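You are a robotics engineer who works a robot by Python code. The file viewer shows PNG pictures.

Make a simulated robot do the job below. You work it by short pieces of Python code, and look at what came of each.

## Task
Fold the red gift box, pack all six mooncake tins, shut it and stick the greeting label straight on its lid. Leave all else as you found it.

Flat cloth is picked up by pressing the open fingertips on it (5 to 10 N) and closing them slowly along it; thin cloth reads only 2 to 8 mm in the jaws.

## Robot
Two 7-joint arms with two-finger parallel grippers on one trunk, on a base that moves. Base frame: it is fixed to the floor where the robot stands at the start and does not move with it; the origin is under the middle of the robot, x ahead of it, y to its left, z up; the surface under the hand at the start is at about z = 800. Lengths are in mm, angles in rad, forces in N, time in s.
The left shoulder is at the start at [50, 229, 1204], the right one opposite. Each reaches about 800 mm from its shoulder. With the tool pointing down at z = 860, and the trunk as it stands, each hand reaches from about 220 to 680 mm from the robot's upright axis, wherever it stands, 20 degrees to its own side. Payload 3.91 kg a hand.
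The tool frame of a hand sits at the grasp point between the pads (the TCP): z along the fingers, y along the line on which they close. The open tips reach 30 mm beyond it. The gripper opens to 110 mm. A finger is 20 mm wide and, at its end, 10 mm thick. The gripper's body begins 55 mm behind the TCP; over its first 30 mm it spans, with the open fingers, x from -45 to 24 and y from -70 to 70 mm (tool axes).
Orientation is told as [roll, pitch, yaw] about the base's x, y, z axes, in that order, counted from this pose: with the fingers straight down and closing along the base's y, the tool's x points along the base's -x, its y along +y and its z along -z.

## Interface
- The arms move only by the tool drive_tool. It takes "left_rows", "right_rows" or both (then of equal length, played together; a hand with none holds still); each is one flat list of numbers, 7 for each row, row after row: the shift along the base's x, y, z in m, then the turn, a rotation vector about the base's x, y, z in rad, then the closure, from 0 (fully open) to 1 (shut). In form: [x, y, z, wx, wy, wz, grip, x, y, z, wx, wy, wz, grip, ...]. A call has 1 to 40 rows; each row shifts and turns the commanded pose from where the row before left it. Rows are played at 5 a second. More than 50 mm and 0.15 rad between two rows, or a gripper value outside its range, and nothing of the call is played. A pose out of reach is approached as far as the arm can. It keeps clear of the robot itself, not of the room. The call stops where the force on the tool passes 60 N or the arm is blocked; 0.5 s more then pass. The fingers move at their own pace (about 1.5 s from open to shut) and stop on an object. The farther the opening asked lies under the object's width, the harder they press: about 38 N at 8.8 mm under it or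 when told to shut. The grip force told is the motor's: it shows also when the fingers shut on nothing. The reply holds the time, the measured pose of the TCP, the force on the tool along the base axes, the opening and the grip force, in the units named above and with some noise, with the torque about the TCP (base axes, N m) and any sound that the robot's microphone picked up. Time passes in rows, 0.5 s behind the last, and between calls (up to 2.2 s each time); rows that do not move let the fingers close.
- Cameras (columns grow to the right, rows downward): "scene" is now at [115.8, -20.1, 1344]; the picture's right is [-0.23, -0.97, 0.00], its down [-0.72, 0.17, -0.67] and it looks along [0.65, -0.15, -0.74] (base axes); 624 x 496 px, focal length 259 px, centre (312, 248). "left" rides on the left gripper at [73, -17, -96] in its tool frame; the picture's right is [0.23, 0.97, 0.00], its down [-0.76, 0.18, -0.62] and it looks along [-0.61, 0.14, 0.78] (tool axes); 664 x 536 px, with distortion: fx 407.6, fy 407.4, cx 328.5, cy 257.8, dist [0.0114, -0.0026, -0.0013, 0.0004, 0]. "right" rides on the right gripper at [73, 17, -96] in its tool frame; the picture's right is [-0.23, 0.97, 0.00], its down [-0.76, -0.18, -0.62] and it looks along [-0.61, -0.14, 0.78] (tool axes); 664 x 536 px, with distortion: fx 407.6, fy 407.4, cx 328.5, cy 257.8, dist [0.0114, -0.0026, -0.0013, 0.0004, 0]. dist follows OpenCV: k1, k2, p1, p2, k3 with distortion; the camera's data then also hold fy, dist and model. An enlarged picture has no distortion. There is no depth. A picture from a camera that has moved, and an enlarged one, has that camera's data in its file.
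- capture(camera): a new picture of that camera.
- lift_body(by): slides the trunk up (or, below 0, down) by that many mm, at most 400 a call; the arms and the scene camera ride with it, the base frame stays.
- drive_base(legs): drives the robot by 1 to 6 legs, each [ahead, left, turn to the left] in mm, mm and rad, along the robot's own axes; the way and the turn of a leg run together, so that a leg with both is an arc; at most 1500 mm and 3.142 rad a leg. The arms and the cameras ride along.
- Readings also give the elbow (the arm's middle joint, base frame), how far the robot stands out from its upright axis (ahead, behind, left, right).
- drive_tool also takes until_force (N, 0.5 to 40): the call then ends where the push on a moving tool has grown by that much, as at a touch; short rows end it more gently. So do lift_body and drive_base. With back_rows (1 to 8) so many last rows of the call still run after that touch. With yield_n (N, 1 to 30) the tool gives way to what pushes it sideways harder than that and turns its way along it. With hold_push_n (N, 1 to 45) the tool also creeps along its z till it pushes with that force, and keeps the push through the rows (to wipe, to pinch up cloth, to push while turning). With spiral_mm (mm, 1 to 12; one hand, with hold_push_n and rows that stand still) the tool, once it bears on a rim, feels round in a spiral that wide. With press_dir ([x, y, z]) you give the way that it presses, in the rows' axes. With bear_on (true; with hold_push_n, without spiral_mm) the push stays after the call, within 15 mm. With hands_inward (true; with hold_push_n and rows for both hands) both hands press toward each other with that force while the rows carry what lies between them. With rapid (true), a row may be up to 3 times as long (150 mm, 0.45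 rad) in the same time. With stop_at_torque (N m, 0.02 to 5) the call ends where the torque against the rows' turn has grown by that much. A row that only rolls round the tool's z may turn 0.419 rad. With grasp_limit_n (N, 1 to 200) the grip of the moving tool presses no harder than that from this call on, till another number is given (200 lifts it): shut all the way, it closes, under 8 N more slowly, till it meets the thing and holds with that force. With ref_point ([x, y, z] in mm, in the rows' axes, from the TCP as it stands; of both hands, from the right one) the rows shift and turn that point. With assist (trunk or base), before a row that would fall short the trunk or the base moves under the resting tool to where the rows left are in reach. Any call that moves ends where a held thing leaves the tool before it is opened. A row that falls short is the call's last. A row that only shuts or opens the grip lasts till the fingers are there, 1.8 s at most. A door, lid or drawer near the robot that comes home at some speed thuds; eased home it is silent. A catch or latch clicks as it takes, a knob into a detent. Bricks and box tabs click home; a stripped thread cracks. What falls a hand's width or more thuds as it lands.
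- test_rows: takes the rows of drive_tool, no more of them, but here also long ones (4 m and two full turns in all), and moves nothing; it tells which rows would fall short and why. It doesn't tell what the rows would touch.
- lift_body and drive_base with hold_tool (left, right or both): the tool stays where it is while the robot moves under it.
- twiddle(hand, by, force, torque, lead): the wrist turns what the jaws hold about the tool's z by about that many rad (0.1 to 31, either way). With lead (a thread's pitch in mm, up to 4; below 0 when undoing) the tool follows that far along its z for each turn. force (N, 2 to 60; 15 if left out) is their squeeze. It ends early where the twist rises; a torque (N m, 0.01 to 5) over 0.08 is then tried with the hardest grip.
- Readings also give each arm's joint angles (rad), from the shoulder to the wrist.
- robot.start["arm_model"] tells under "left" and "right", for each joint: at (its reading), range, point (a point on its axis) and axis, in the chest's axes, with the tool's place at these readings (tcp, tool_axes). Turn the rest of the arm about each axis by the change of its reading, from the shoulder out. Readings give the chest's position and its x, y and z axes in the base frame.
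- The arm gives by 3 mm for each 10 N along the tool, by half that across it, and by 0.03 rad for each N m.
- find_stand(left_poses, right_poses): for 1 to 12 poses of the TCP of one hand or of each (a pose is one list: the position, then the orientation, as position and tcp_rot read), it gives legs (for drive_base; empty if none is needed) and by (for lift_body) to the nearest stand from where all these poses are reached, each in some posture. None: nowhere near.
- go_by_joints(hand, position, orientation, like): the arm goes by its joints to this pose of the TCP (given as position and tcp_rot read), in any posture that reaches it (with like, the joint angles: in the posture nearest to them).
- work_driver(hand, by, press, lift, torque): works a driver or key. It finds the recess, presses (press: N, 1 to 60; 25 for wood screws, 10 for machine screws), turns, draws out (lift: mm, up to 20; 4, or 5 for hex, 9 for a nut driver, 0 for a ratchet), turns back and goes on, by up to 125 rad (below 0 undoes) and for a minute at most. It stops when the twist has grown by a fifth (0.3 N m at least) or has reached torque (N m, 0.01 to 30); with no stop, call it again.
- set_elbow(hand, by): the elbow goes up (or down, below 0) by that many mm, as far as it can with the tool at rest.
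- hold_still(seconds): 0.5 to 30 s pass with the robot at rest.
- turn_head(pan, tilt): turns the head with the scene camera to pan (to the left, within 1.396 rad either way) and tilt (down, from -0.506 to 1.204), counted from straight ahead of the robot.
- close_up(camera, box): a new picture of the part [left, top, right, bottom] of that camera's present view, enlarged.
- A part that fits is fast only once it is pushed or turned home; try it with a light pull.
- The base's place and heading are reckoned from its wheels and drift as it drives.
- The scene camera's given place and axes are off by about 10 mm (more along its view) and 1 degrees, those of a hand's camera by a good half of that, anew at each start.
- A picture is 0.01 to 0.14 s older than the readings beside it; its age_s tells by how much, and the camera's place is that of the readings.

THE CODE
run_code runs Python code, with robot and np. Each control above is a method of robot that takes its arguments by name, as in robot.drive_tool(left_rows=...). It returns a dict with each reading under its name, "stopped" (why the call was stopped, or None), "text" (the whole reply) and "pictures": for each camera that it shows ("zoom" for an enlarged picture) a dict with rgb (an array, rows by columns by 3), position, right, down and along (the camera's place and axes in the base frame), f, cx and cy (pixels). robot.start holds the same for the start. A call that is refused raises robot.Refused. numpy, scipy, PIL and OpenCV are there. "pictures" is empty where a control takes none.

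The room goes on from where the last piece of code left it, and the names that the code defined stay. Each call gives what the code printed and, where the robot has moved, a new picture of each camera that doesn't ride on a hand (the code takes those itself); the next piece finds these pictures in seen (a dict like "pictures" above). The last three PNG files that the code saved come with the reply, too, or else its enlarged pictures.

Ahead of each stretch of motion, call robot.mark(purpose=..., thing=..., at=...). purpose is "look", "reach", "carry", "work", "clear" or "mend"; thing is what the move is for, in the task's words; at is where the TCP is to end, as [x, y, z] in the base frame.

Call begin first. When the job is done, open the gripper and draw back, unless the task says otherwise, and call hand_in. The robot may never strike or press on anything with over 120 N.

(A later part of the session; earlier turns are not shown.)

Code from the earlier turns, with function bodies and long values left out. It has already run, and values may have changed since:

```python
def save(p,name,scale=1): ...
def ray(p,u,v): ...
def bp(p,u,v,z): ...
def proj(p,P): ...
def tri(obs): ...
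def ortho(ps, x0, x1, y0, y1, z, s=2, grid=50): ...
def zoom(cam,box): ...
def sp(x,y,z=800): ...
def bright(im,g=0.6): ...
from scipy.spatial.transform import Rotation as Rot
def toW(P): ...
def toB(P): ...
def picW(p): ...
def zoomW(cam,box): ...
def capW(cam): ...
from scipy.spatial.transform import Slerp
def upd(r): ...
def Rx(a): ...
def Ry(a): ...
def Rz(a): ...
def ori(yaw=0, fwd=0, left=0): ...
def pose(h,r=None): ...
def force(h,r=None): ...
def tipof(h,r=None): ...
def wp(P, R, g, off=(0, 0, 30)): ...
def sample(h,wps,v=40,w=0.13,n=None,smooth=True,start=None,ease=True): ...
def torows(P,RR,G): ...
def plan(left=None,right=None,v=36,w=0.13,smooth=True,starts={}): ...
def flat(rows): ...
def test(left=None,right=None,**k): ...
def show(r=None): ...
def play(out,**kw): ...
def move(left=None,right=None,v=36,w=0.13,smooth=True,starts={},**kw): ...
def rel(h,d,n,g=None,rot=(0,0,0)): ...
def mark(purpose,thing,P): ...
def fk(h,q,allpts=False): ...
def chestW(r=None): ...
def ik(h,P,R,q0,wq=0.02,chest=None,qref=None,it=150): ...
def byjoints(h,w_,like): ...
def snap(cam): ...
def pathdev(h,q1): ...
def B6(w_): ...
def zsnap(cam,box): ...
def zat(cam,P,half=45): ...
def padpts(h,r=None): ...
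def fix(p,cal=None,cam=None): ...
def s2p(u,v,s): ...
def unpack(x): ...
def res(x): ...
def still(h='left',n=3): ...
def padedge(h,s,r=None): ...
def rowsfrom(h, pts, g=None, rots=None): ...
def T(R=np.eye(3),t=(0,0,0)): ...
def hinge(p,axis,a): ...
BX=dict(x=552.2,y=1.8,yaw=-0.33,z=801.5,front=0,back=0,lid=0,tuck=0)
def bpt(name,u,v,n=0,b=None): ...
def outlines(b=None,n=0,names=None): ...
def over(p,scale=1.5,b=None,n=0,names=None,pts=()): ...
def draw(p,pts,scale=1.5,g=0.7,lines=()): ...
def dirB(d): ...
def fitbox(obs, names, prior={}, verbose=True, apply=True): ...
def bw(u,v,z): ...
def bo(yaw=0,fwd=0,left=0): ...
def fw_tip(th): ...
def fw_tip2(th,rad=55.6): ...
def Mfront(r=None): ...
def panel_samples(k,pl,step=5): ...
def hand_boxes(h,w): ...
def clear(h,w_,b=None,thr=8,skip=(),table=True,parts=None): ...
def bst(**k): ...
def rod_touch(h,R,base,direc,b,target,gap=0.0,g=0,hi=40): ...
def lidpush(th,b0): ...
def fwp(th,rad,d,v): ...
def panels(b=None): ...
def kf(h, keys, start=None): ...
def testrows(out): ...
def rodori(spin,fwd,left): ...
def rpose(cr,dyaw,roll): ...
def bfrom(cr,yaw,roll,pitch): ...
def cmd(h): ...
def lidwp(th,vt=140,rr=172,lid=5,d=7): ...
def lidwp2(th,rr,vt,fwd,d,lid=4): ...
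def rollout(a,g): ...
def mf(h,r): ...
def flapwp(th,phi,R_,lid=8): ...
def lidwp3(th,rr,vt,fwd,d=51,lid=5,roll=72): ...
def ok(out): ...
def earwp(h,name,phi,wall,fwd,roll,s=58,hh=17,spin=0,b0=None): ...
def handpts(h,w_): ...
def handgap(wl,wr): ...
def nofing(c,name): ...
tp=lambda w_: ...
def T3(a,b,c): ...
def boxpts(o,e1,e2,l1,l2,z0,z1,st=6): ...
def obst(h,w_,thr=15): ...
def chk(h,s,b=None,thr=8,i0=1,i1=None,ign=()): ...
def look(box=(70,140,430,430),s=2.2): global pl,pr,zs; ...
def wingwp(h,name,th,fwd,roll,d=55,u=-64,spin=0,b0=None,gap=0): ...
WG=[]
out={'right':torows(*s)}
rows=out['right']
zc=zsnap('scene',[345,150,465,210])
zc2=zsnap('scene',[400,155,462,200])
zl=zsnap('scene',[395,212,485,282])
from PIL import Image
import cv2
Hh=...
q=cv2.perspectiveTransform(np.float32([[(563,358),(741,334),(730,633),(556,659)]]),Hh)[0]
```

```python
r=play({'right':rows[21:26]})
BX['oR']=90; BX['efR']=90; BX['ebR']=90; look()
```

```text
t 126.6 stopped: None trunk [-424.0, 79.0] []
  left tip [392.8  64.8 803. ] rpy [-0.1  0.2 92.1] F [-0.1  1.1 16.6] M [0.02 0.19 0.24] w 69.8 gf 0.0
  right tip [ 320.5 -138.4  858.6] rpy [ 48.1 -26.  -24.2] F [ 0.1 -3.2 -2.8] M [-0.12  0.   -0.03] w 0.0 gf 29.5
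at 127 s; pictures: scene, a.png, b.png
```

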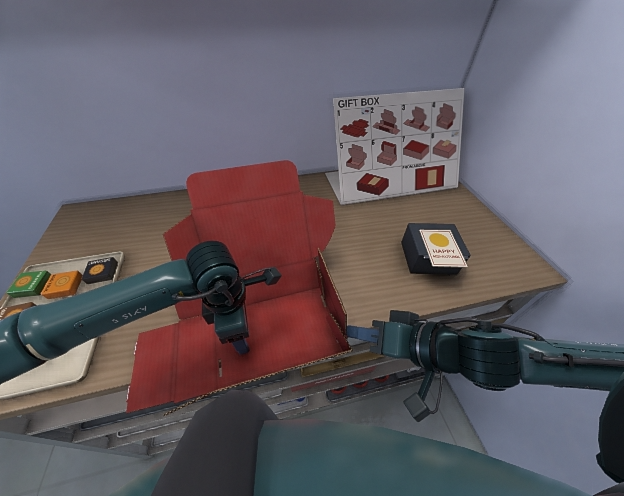

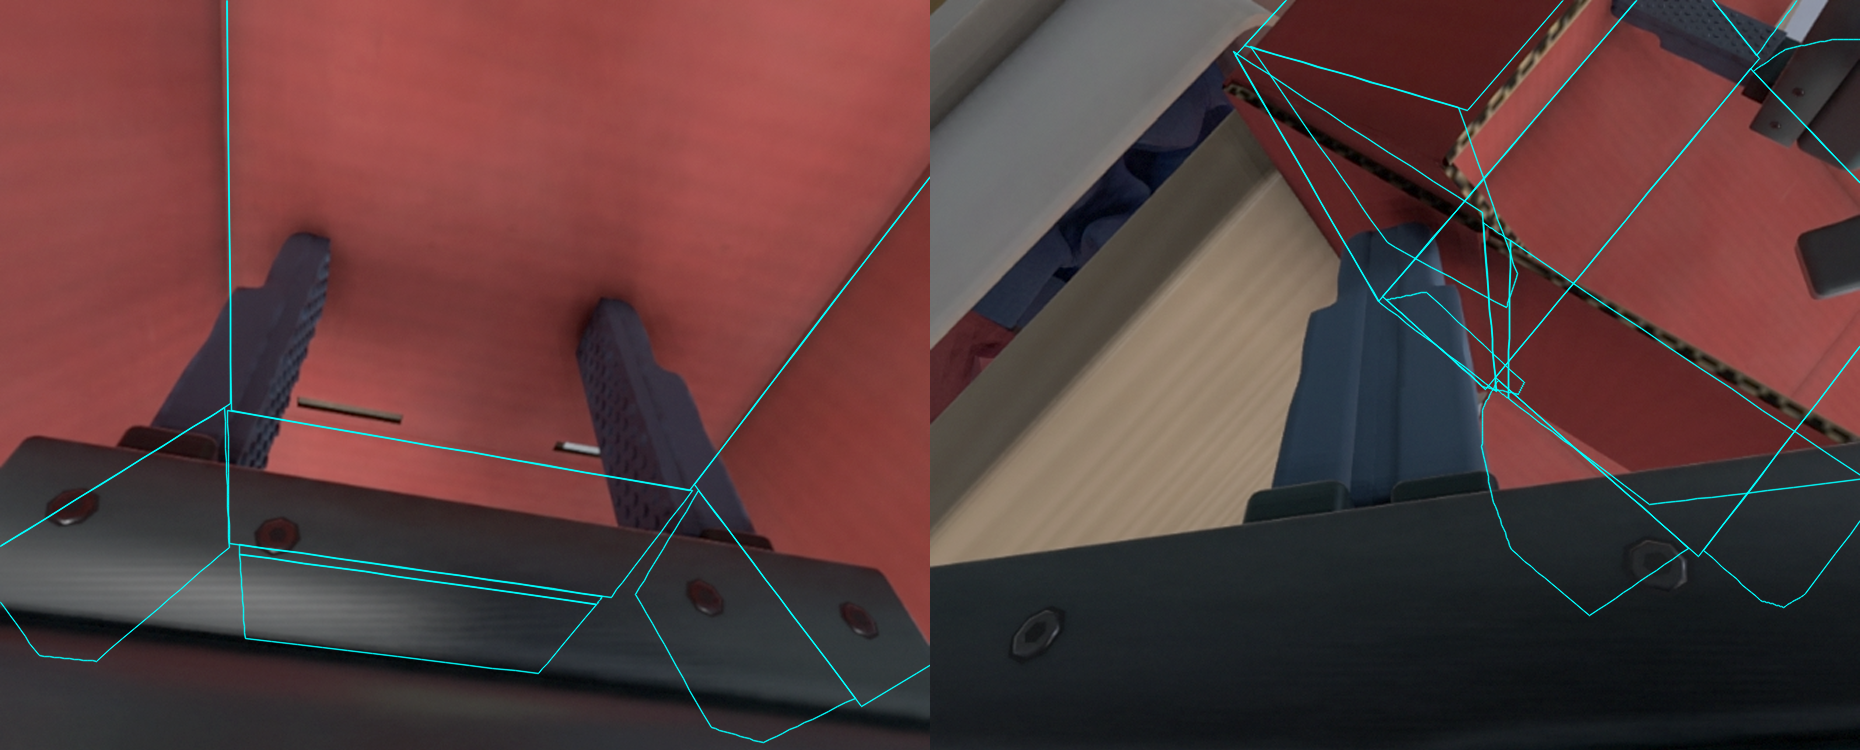

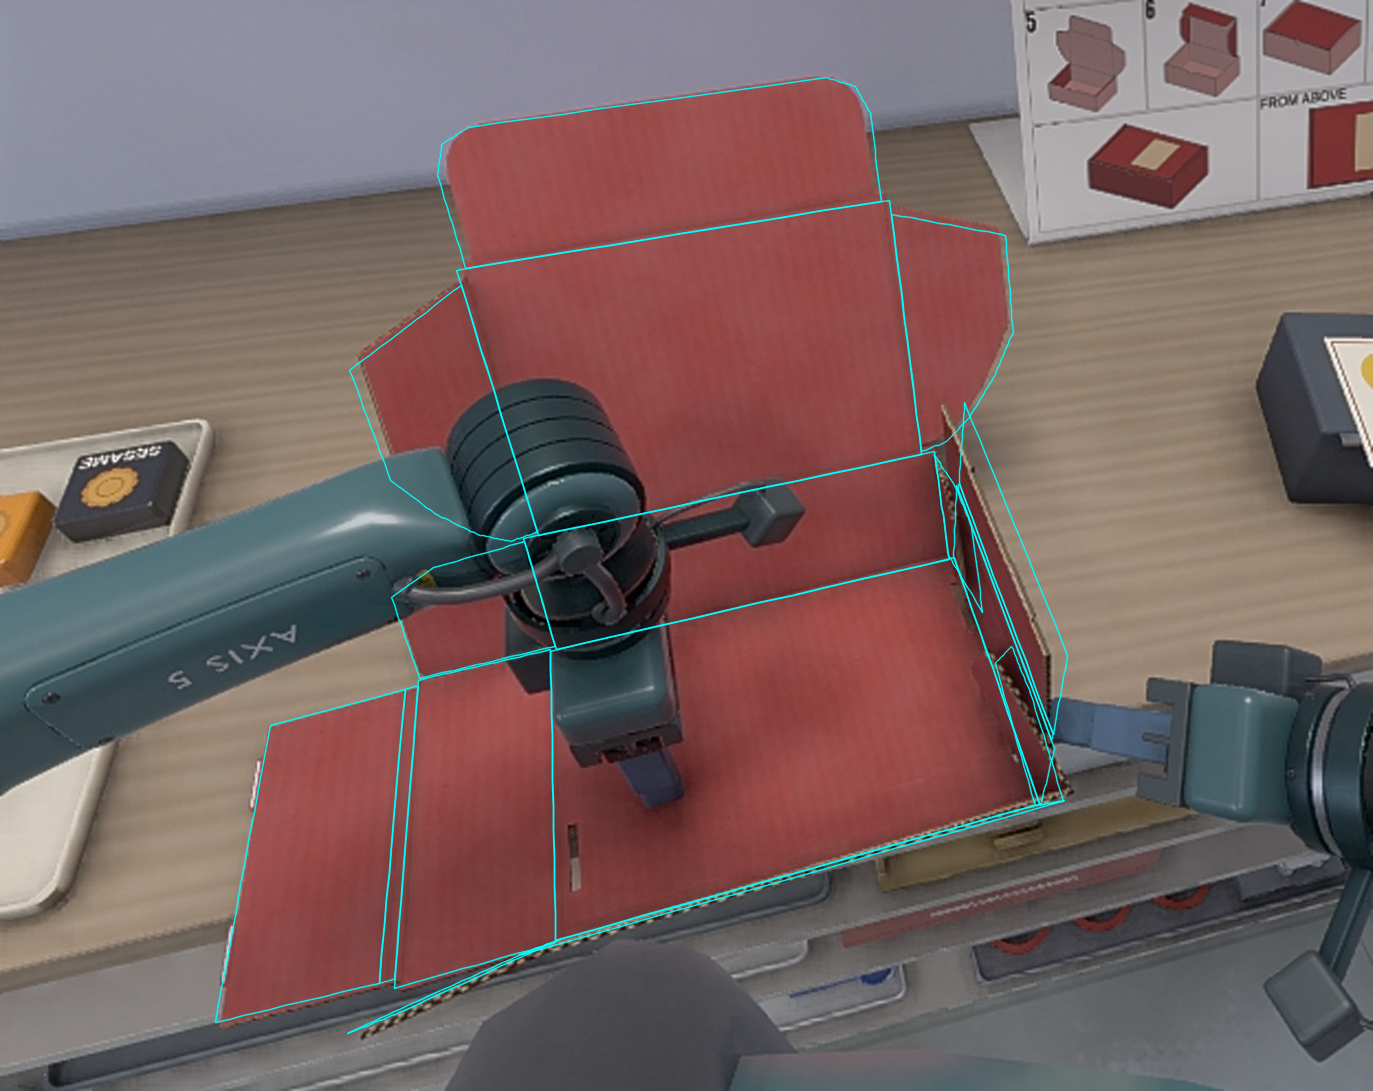

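```python
BX.update(oR=47,efR=78,ebR=80,front=72,back=60,yaw=2.0,x=378.7)
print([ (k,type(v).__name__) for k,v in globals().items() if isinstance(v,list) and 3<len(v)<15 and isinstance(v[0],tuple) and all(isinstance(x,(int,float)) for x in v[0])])
import itertools
def earsearch(h,name,phi,wall,s=58,hh=23,fw=range(-40,41,10),ro=(25,35,45,55),spins=(0,),b0=None,top=4):
    res=[]
    for fwd,roll,spin in itertools.product(fw,ro,spins):
        w_,b_=earwp(h,name,phi,wall,fwd,roll,s=s,hh=hh,spin=spin,b0=b0)
        c=[x for x in clear(h,w_,b_,thr=60)+obst(h,w_,thr=60) if not(x[1]==name and x[0][:3] in('tip','fin'))]
        m=min(c,key=lambda x:x[2]) if c else (0,0,60)
        ct=min([x for x in clear(h,w_,b_,thr=60) if x[1]==name and x[0][:3] in('tip','fin')],key=lambda x:x[2])
        res.append((m[2],fwd,roll,spin,m[:2],ct[0],np.round(tp(w_)).tolist()))
    res.sort(key=lambda x:-x[0]); return res[:top]
for phi in (0,20,45,70,95,120,140,152):
    print(phi)
    for x in earsearch('left','ebL',phi,60,hh=20,fw=range(-30,31,10),ro=(35,45,55)): print('   ',x)
```

```text
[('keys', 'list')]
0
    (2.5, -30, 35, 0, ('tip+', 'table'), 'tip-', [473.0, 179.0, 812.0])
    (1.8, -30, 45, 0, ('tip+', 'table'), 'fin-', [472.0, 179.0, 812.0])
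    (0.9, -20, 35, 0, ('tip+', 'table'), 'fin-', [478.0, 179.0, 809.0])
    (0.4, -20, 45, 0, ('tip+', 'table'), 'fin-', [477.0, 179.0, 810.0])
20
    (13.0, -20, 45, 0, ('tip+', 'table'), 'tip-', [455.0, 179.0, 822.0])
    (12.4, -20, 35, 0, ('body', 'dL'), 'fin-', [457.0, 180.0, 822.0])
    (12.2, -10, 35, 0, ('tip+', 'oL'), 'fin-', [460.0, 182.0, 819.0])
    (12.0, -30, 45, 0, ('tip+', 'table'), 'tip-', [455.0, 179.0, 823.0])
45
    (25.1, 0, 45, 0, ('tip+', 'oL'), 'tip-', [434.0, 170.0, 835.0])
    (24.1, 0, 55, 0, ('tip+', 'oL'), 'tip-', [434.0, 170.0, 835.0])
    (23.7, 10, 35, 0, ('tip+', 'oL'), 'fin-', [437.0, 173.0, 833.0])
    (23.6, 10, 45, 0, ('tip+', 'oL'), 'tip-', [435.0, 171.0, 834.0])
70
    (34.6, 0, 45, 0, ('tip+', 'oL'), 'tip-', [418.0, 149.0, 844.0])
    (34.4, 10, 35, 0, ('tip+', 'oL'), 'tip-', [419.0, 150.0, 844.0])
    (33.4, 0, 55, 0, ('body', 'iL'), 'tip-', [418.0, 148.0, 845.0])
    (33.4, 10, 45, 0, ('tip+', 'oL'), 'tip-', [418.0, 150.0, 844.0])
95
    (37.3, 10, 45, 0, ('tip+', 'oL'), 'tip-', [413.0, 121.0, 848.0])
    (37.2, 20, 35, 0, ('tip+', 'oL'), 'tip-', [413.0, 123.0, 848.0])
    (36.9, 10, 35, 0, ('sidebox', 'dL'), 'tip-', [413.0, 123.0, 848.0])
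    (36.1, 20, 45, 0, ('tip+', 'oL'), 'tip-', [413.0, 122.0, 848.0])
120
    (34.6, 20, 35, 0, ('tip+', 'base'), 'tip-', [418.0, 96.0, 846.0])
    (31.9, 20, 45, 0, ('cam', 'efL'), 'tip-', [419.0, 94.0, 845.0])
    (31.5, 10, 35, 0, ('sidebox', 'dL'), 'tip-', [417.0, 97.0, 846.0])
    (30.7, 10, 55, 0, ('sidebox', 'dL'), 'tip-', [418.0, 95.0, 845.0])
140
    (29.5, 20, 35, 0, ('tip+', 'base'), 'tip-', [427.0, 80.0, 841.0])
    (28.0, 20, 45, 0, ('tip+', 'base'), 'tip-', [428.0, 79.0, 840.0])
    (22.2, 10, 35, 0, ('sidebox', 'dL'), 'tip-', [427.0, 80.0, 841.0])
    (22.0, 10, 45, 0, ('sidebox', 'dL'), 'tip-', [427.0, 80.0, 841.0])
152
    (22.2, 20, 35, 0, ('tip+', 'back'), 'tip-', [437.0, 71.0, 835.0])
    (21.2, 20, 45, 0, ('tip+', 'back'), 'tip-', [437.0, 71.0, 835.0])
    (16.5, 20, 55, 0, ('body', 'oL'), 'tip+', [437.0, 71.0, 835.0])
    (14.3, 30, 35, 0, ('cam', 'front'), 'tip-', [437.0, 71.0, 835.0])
at 127 s; pictures: none, as the robot has not moved
```

```python
Rb=Rz(BX['yaw'])
keysLb=[(0,60,-28,38,58,33),(20,63,-16,40,58,32),(45,64,0,42,58,31),(70,63,6,42,58,30),(95,61,12,41,58,30),(120,60,18,38,58,30),(140,59,20,36,58,30),(153,59,20,35,56,30)]
LB=[]
for phi,wall,fwd,roll,s_,hh in keysLb:
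    w_,b_=earwp('left','ebL',phi,wall,fwd,roll,s=s_,hh=hh); LB.append((w_,b_))
    print(phi,np.round(tp(w_),1),[c for c in clear('left',w_,b_,thr=14)+obst('left',w_) if not(c[1]=='ebL' and c[0][:3]in('tip','fin'))])
RH=ori(90+BX['yaw'],0,0)
holdR=bw(14,-45,0); holdR[2]=803
print(holdR)
Rr=pose('right')[1]
def slerp(R1,R2,t): return Slerp([0,1],Rot.from_matrix(np.array([R1,R2])))([t]).as_matrix()[0]
kR=[(2,wp((310,-160,854),Rr,0)),(4,wp((288,-172,860),Rr,0)),(8,wp((290,-140,910),slerp(Rr,RH,0.25),10)),(13,wp((355,-72,918),slerp(Rr,RH,0.65),50)),(18,wp(holdR+np.array([0,0,55]),RH,70)),(20,wp(holdR+np.array([0,0,12]),RH,70)),(22,wp(holdR+np.array([0,0,-7]),RH,70))]
sR=kf('right',kR)
pL,RL=cmd('left'); print(pL+30*RL[:,2])
pre=wp(tp(LB[0][0])+np.array([10,2,0]),LB[0][0][1],0)
kL=[(4,(pL,RL,70)),(7,wp((392,85,870),slerp(RL,LB[0][0][1],0.1),60)),(12,wp((405,185,872),slerp(RL,LB[0][0][1],0.45),20)),(17,wp((462,228,842),slerp(RL,LB[0][0][1],0.85),0)),(20,wp((491,205,826),LB[0][0][1],0)),(22,pre)]
sL=kf('left',kL,start=(pL,RL))
chk('right',sR,i0=4,i1=21); chk('left',sL,i0=6,thr=10)
print([handgap((sL[0][i],sL[1][i],sL[2][i]),(sR[0][i],sR[1][i],sR[2][i])) for i in range(4,23,2)])
print([handgap(w_,(sR[0][-1],sR[1][-1],70)) for w_,_ in LB])
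out={'left':torows(*sL),'right':torows(*sR)}; testrows(out)
```

```text
0 [480.  179.3 823. ] [('tip+', 'table', 13.2)]
20 [460.8 180.3 832.6] []
45 [437.1 170.6 843.1] []
70 [420.9 150.  851.2] []
95 [416.7 122.4 856.1] []
120 [422.9  95.8 854.2] []
140 [433.2  80.1 849.4] []
153 [443.3  73.2 843.6] []
[394.262 -46.354 803.   ]
[392.849  64.381 798.02 ]
[170.0, 177.0, 181.0, 203.0, 208.0, 228.0, 242.0, 229.0, 218.0, 192.0]
[187.0, 181.0, 166.0, 144.0, 116.0, 89.0, 67.0, 57.0]
left 22 rows; max step 35.7 0.15
right 22 rows; max step 25.4 0.159
left hand would fall short: row 19, 20, 21, 22 (row 19: joint 7 at its end (1 is at the shoulder); short by 3.0 mm and 0.017 rad; another posture of the arm reaches the last pose; with assist the robot looks for a place from which the rows are in reach)
right hand would fall short: row 7, 8, 9 (row 7: joint 4 at its end (1 is at the shoulder); short by 20.0 mm and 0.122 rad; another posture of the arm reaches the last pose; with assist the robot looks for a place from which the rows are in reach)
at 127 s; pictures: scene
```

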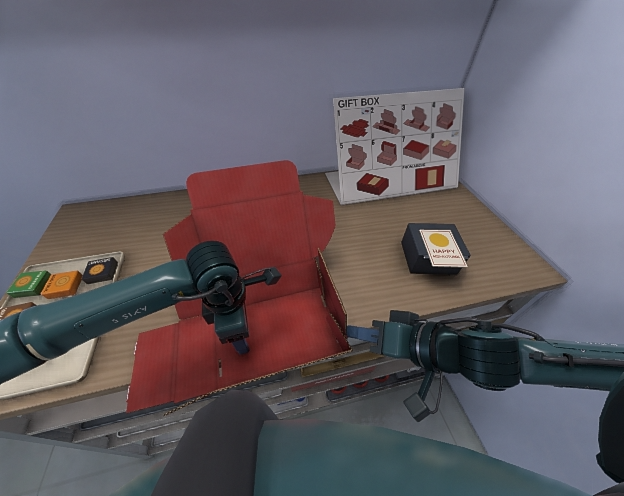

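```python
keysLb=[(0,60,-26,38,58,33,25),(20,63,-16,40,58,32,18),(45,64,0,42,58,31,8),(70,63,6,42,58,30,0),(95,61,12,41,58,30,0),(120,60,18,38,58,30,0),(140,59,20,36,58,30,0),(153,59,20,35,56,30,0)]
LB=[]
for phi,wall,fwd,roll,s_,hh,sp in keysLb:
    w_,b_=earwp('left','ebL',phi,wall,fwd,roll,s=s_,hh=hh,spin=sp); LB.append((w_,b_))
    print(phi,np.round(tp(w_),1),[c for c in clear('left',w_,b_,thr=14)+obst('left',w_) if not(c[1]=='ebL' and c[0][:3]in('tip','fin'))])
kR=[(2,wp((310,-160,854),Rr,0)),(4,wp((288,-172,858),slerp(Rr,RH,0.03),0)),(9,wp((296,-135,898),slerp(Rr,RH,0.33),8)),(14,wp((360,-70,908),slerp(Rr,RH,0.66),48)),(19,wp(holdR+np.array([0,0,55]),RH,70)),(21,wp(holdR+np.array([0,0,12]),RH,70)),(23,wp(holdR+np.array([0,0,-7]),RH,70))]
sR=kf('right',kR)
pre=wp(tp(LB[0][0])+np.array([10,2,0]),LB[0][0][1],0)
kL=[(4,(pL,RL,70)),(7,wp((392,85,870),slerp(RL,LB[0][0][1],0.1),60)),(12,wp((405,185,872),slerp(RL,LB[0][0][1],0.45),20)),(17,wp((462,228,842),slerp(RL,LB[0][0][1],0.85),0)),(20,wp((491,205,826),LB[0][0][1],0)),(23,pre)]
sL=kf('left',kL,start=(pL,RL))
chk('right',sR,i0=4,i1=22); chk('left',sL,i0=6,thr=10)
out={'left':torows(*sL),'right':torows(*sR)}; testrows(out)
```

```text
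0 [478.1 179.2 824.2] []
20 [458.8 179.4 833.6] []
45 [437.  170.4 843.1] []
70 [420.9 150.  851.2] []
95 [416.7 122.4 856.1] []
120 [422.9  95.8 854.2] []
140 [433.2  80.1 849.4] []
153 [443.3  73.2 843.6] []
   left 10 [('body', 'dL', 7.6)]
   left 23 [('tip+', 'ebL', 9.7)]
left 23 rows; max step 35.7 0.119
right 23 rows; max step 24.2 0.135
every row is in reach
at 127 s; pictures: scene
```

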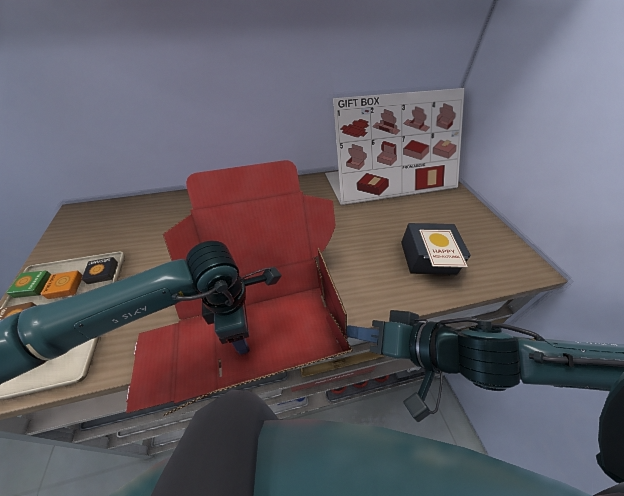

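```python
kL=[(4,(pL,RL,70)),(7,wp((388,88,852),slerp(RL,LB[0][0][1],0.1),60)),(12,wp((395,190,852),slerp(RL,LB[0][0][1],0.45),20)),(17,wp((460,230,836),slerp(RL,LB[0][0][1],0.85),0)),(20,wp((491,205,826),LB[0][0][1],0)),(23,pre)]
sL=kf('left',kL,start=(pL,RL)); chk('left',sL,i0=6,thr=12)
out={'left':torows(*sL),'right':torows(*sR)}; assert ok(out)
mark('reach','red gift box: hold floor, left back ear',tp(pre)); r=play(out); look()
```

```text
left 22 [('tip+', 'ebL', 11.7)]
   left 23 [('tip+', 'ebL', 9.7), ('fin+', 'ebL', 10.8), ('tip-', 'ebL', 10.8), ('fin-', 'ebL', 11.5)]
t 131.9 stopped: None trunk [-424.0, 79.0] []
  left tip [486.5 181.4 822.1] rpy [-30.4  34.6   7.7] F [-0.2  0.2 -0.9] M [-0.02 -0.03  0.02] w 0.1 gf 29.3
  right tip [394.2 -43.5 802.5] rpy [-0.1  0.2 91.8] F [-3.4 -3.6 19.2] M [-0.07  0.07 -0.2 ] w 70.3 gf 0.1
at 132 s; pictures: scene, a.png, b.png
```

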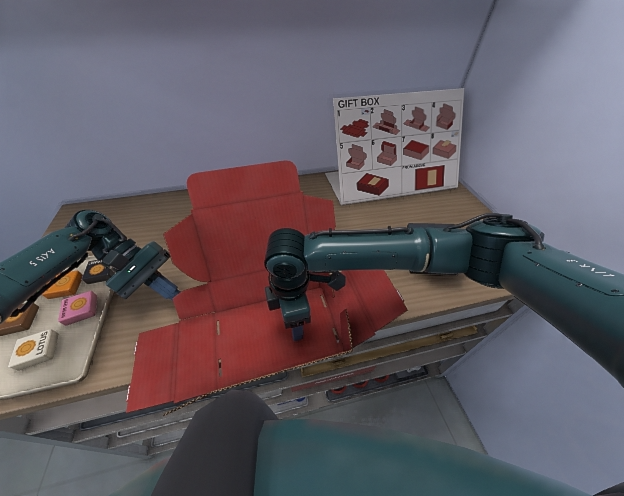

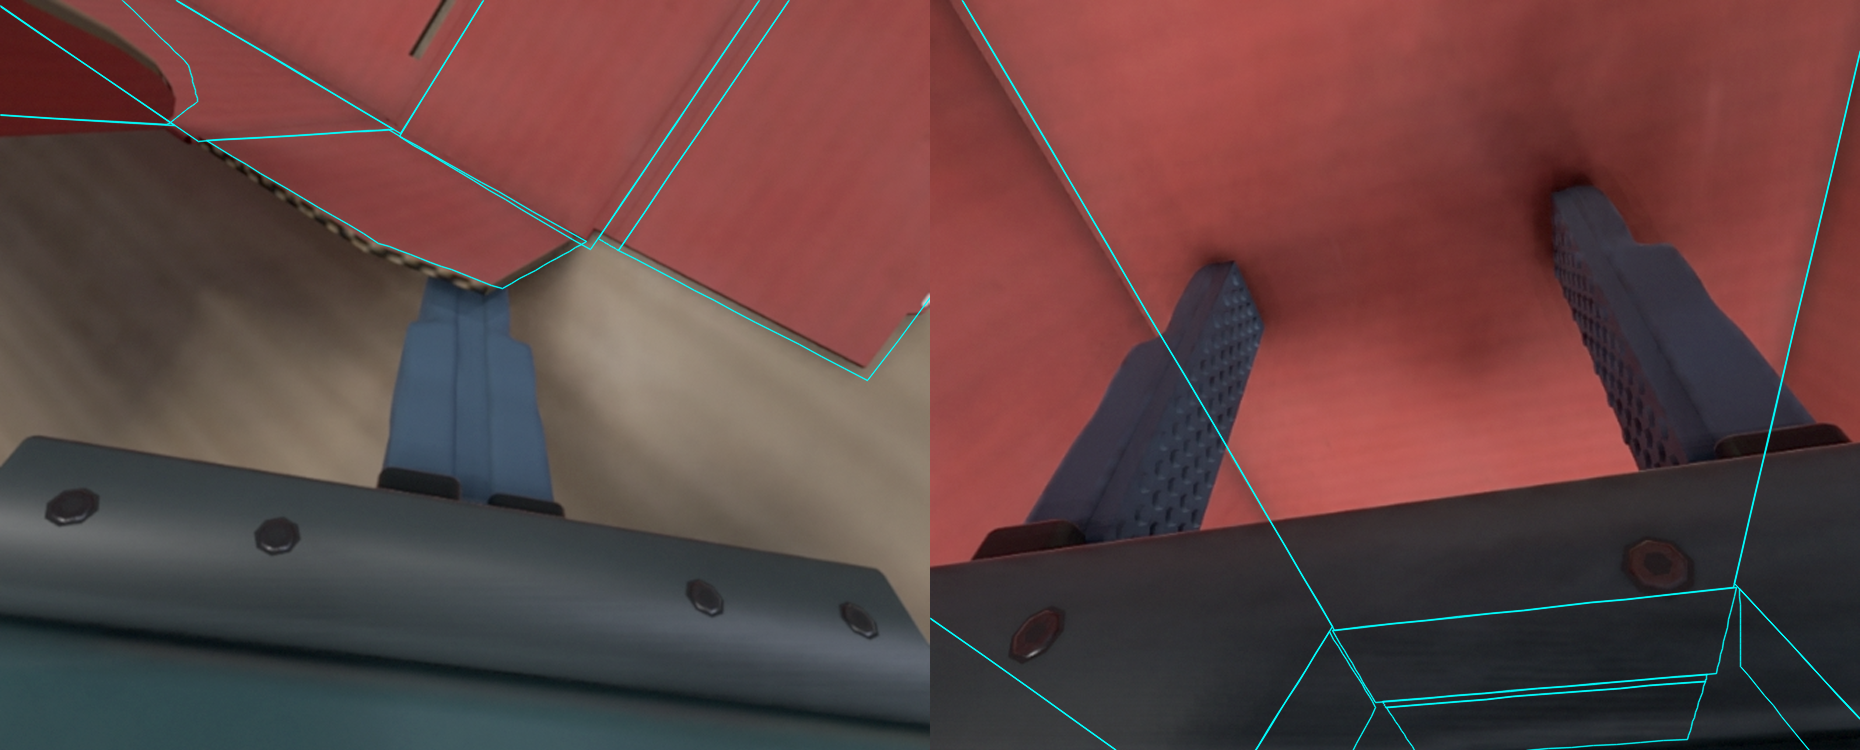

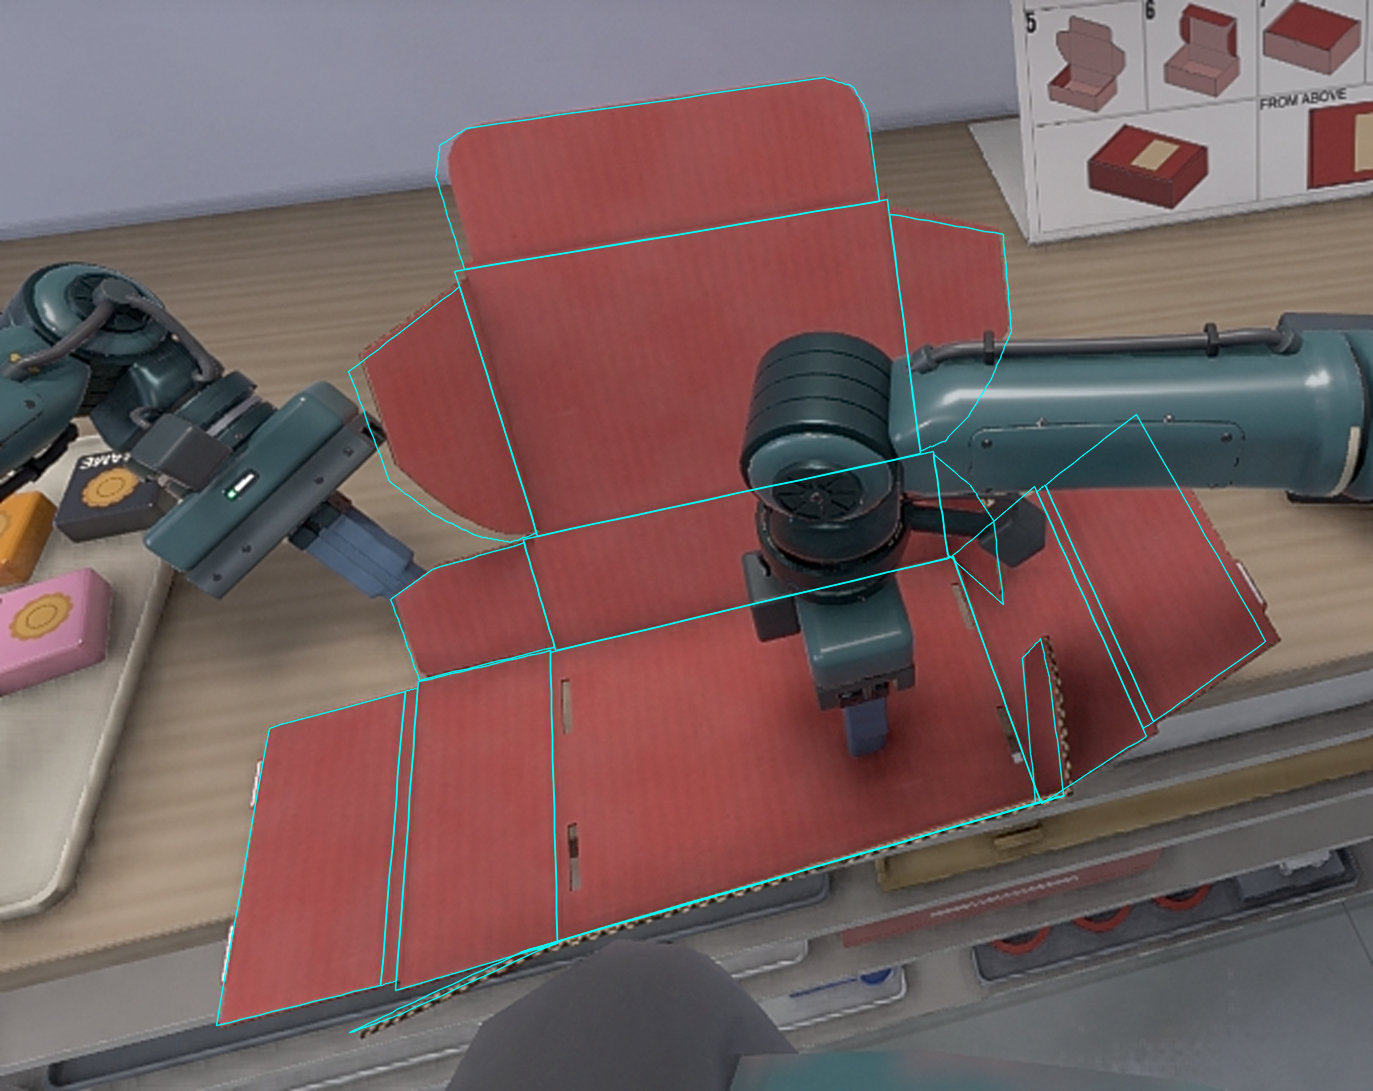

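```python
BX.update(oR=43,yaw=1.7,efR=76)
k=[(1,LB[0][0]),(4,LB[1][0]),(6,LB[2][0]),(8,LB[3][0]),(10,LB[4][0]),(12,LB[5][0]),(14,LB[6][0]),(16,LB[7][0])]
s=kf('left',k); out={'left':torows(*s)}; testrows(out)
if ok(out):
    mark('work','red gift box: fold left back ear in',tp(LB[7][0])); r=play(out); BX['ebL']=153; look()
```

```text
left 16 rows; max step 16.9 0.167
every row is in reach
Traceback (most recent call last):
  File "code87", line 5, in <module>
    mark('work','red gift box: fold left back ear in',tp(LB[7][0])); r=play(out); BX['ebL']=153; look()
                                                                       ~~~~^^^^^
  File "code9", line 70, in play
    r=upd(robot.drive_tool(**{h+'_rows':flat(x[i:i+40]) for h,x in out.items()},**kw)); LOG.append(r)
          ~~~~~~~~~~~~~~~~^^^^^^^^^^^^^^^^^^^^^^^^^^^^^^^^^^^^^^^^^^^^^^^^^^^^^^^^^^^
Refused: row 5 steps farther than a row can; nothing moved
at 132 s; pictures: scene
```

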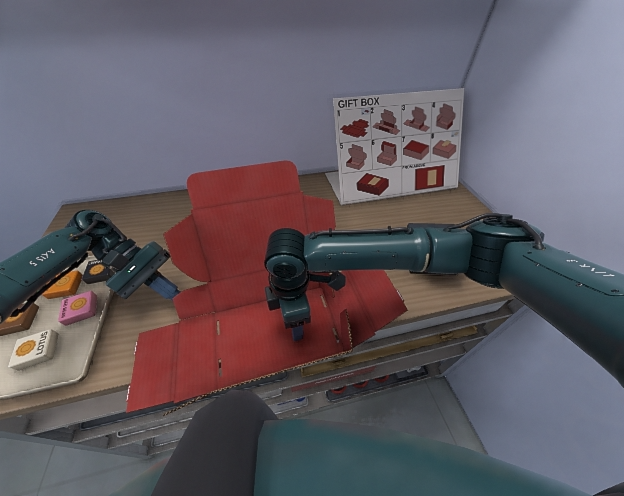

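```python
k=[(1,LB[0][0]),(4,LB[1][0]),(7,LB[2][0]),(9,LB[3][0]),(11,LB[4][0]),(13,LB[5][0]),(15,LB[6][0]),(16,LB[7][0])]
s=kf('left',k); out={'left':torows(*s)}
mark('work','red gift box: fold left back ear in',tp(LB[7][0])); r=play(out); BX['ebL']=153; look()
```

```text
t 136.0 stopped: None trunk [-424.0, 79.0] []
  left tip [444.3  74.8 842.6] rpy [-36.7 -16.2  13.8] F [-0.3  0.2  0.6] M [-0.02  0.    0.01] w 0.1 gf 29.6
  right tip [394.3 -43.4 802.5] rpy [-0.1  0.2 91.9] F [-2.3 -3.4 19.7] M [-0.08  0.12 -0.22] w 70.3 gf 0.1
at 136 s; pictures: scene, a.png, b.png
```

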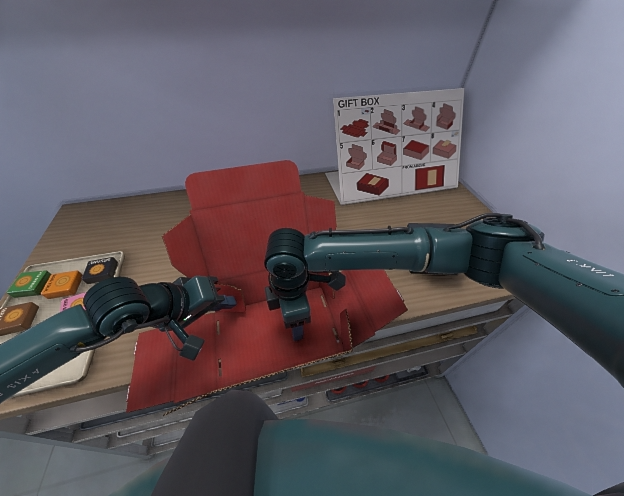

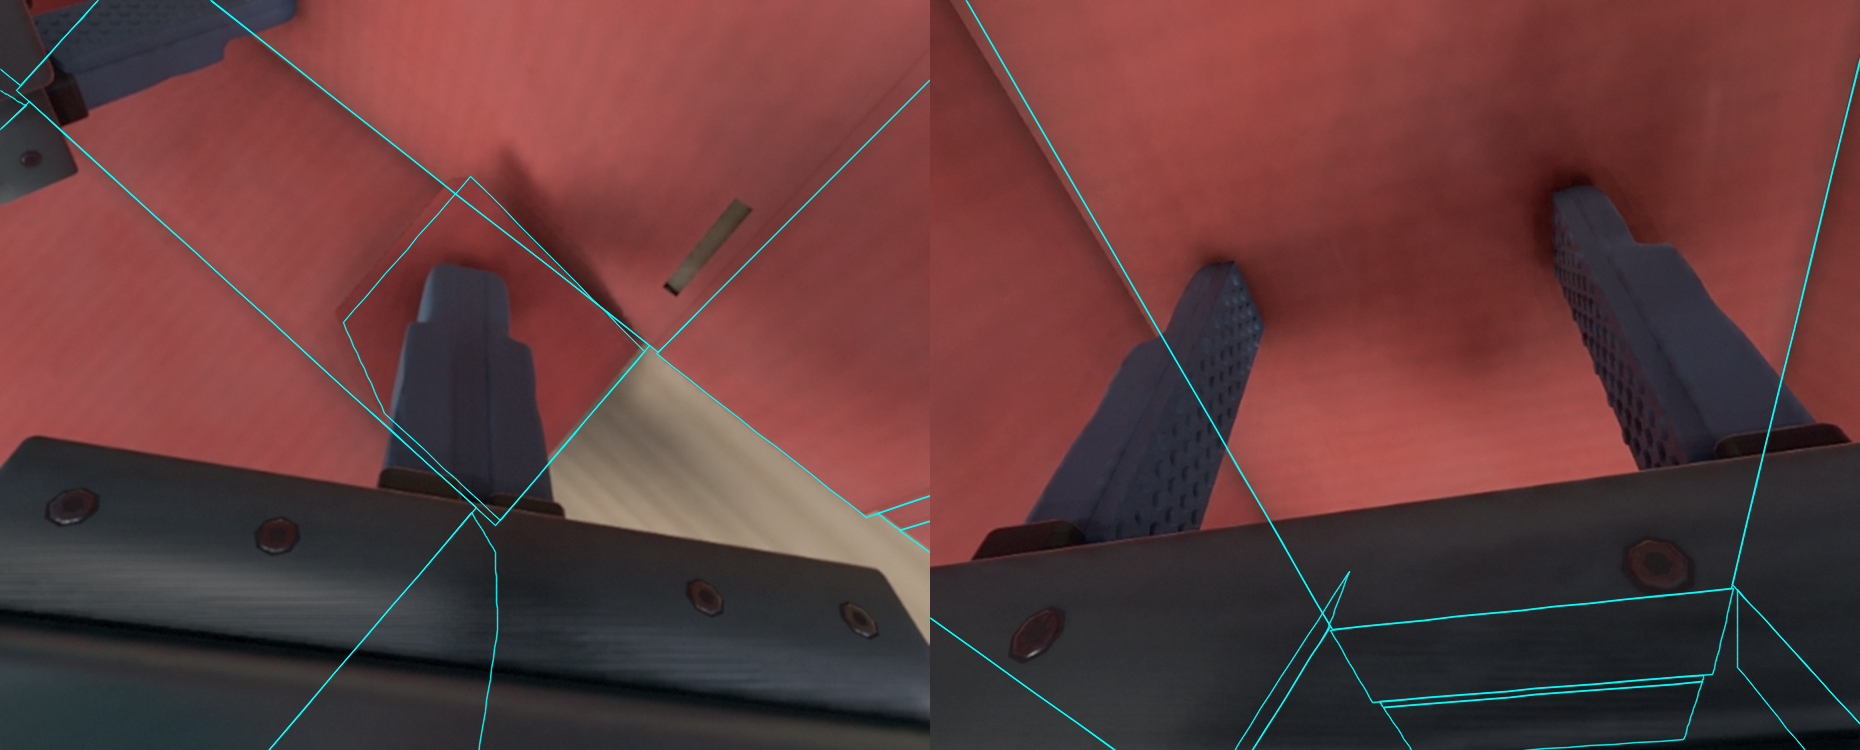

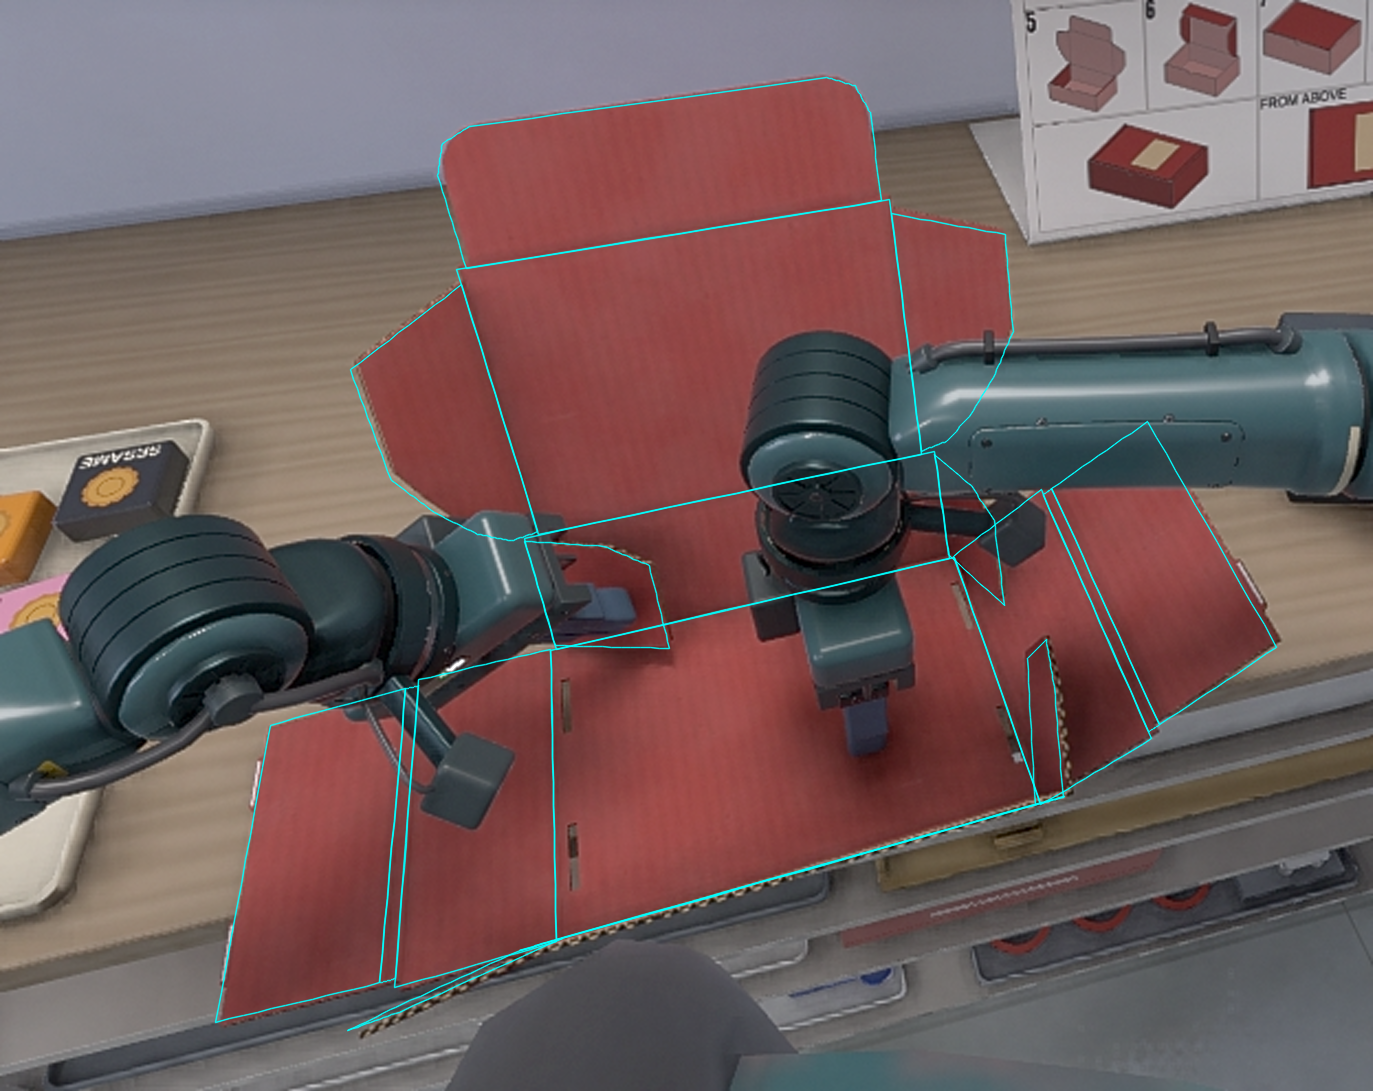

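```python
BX.update(ebL=80,efL=-11,front=73)
Rb=Rz(BX['yaw'])
keys=[(-11,72,35,35,60),(15,75,30,36,58),(45,77,22,38,58),(70,76,12,40,58),(95,75,2,40,58),(120,74,-6,38,58),(140,73,-12,36,58),(156,73,-14,35,55)]
LF=[]
for phi,wall,fwd,roll,s_ in keys:
    w_,b_=earwp('left','efL',phi,wall,fwd,roll,s=s_,hh=24); LF.append((w_,b_))
    print(phi,np.round(tp(w_),1),[c for c in clear('left',w_,b_,thr=10)+obst('left',w_) if not(c[1]=='efL' and c[0][:3]in('tip','fin'))], handgap(w_,(pose('right')[0],pose('right')[1],70)))
def bxy(u,v,z): p=bw(u,v,0); p[2]=z; return p
e1=wp(tp(LB[5][0])+np.array([-8,6,0]),LB[5][0][1],0)
e2=wp(bxy(28,160,848),Rb@rodori(0,20,-38),0)
a1=wp(bxy(-35,205,836),Rb@rodori(0,27,-36),0)
a2=wp(bxy(-100,213,824),Rb@rodori(0,33,-35),0)
a3=wp(bxy(-120,195,818),Rb@rodori(0,35,-35),0)
k=[(2,e1),(5,e2),(8,a1),(10,a2),(12,a3),(14,LF[0][0])]
s=kf('left',k); chk('left',s,i0=4)
k2=k+[(17,LF[1][0]),(19,LF[2][0]),(21,LF[3][0]),(23,LF[4][0]),(25,LF[5][0]),(27,LF[6][0]),(29,LF[7][0])]
s=kf('left',k2); out={'left':torows(*s)}; testrows(out)
```

```text
-11 [266.2 171.2 817.5] [] 197.0
15 [291.7 174.2 825.6] [] 187.0
45 [321.2 165.4 832.2] [] 169.0
70 [339.1 145.8 837.1] [] 146.0
95 [346.5 120.2 839.8] [] 119.0
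120 [343.1  95.9 839.7] [] 91.0
140 [332.4  77.4 837.3] [] 67.0
156 [319.5  69.1 833.3] [] 56.0
   left 4 [('tip+', 'ebL', 6.3), ('tip-', 'ebL', -0.6)]
   left 14 [('tip+', 'efL', 0.7), ('fin+', 'efL', 6.5), ('tip-', 'efL', 0.5), ('fin-', 'efL', 6.5)]
left 29 rows; max step 37.7 0.089
every row is in reach
at 136 s; pictures: scene
```

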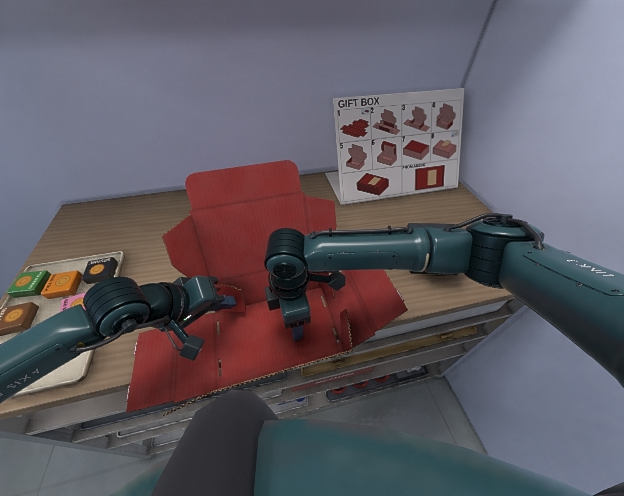

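```python
rows=out['left']
mark('reach','red gift box: left front ear',tp(LF[0][0])); r=play({'left':rows[:14]})
mark('work','red gift box: fold left front ear in',tp(LF[7][0])); r=play({'left':rows[14:]})
BX['efL']=156; look()
```

```text
t 140.0 stopped: None trunk [-424.0, 79.0] []
  left tip [264.6 170.3 815.3] rpy [-40.4 -28.4  23.8] F [ 0.1 -0.3  0.9] M [-0.01 -0.01  0.03] w 0.1 gf 29.6
  right tip [394.3 -43.2 802.5] rpy [-0.   0.1 92.1] F [-1.9 -2.  17.7] M [-0.05  0.18 -0.21] w 70.3 gf 0.0
t 143.4 stopped: None trunk [-424.0, 79.0] []
  left tip [317.1  67.6 831.1] rpy [-35.5  11.1  -6.3] F [ 0.8 -0.7  0.4] M [-0.04  0.03  0.02] w 0.1 gf 29.9
  right tip [394.3 -43.2 802.5] rpy [-0.   0.1 92.1] F [-1.3 -3.2 17.9] M [-0.02  0.14 -0.14] w 70.3 gf 0.0
at 143 s; pictures: scene, a.png, b.png
```

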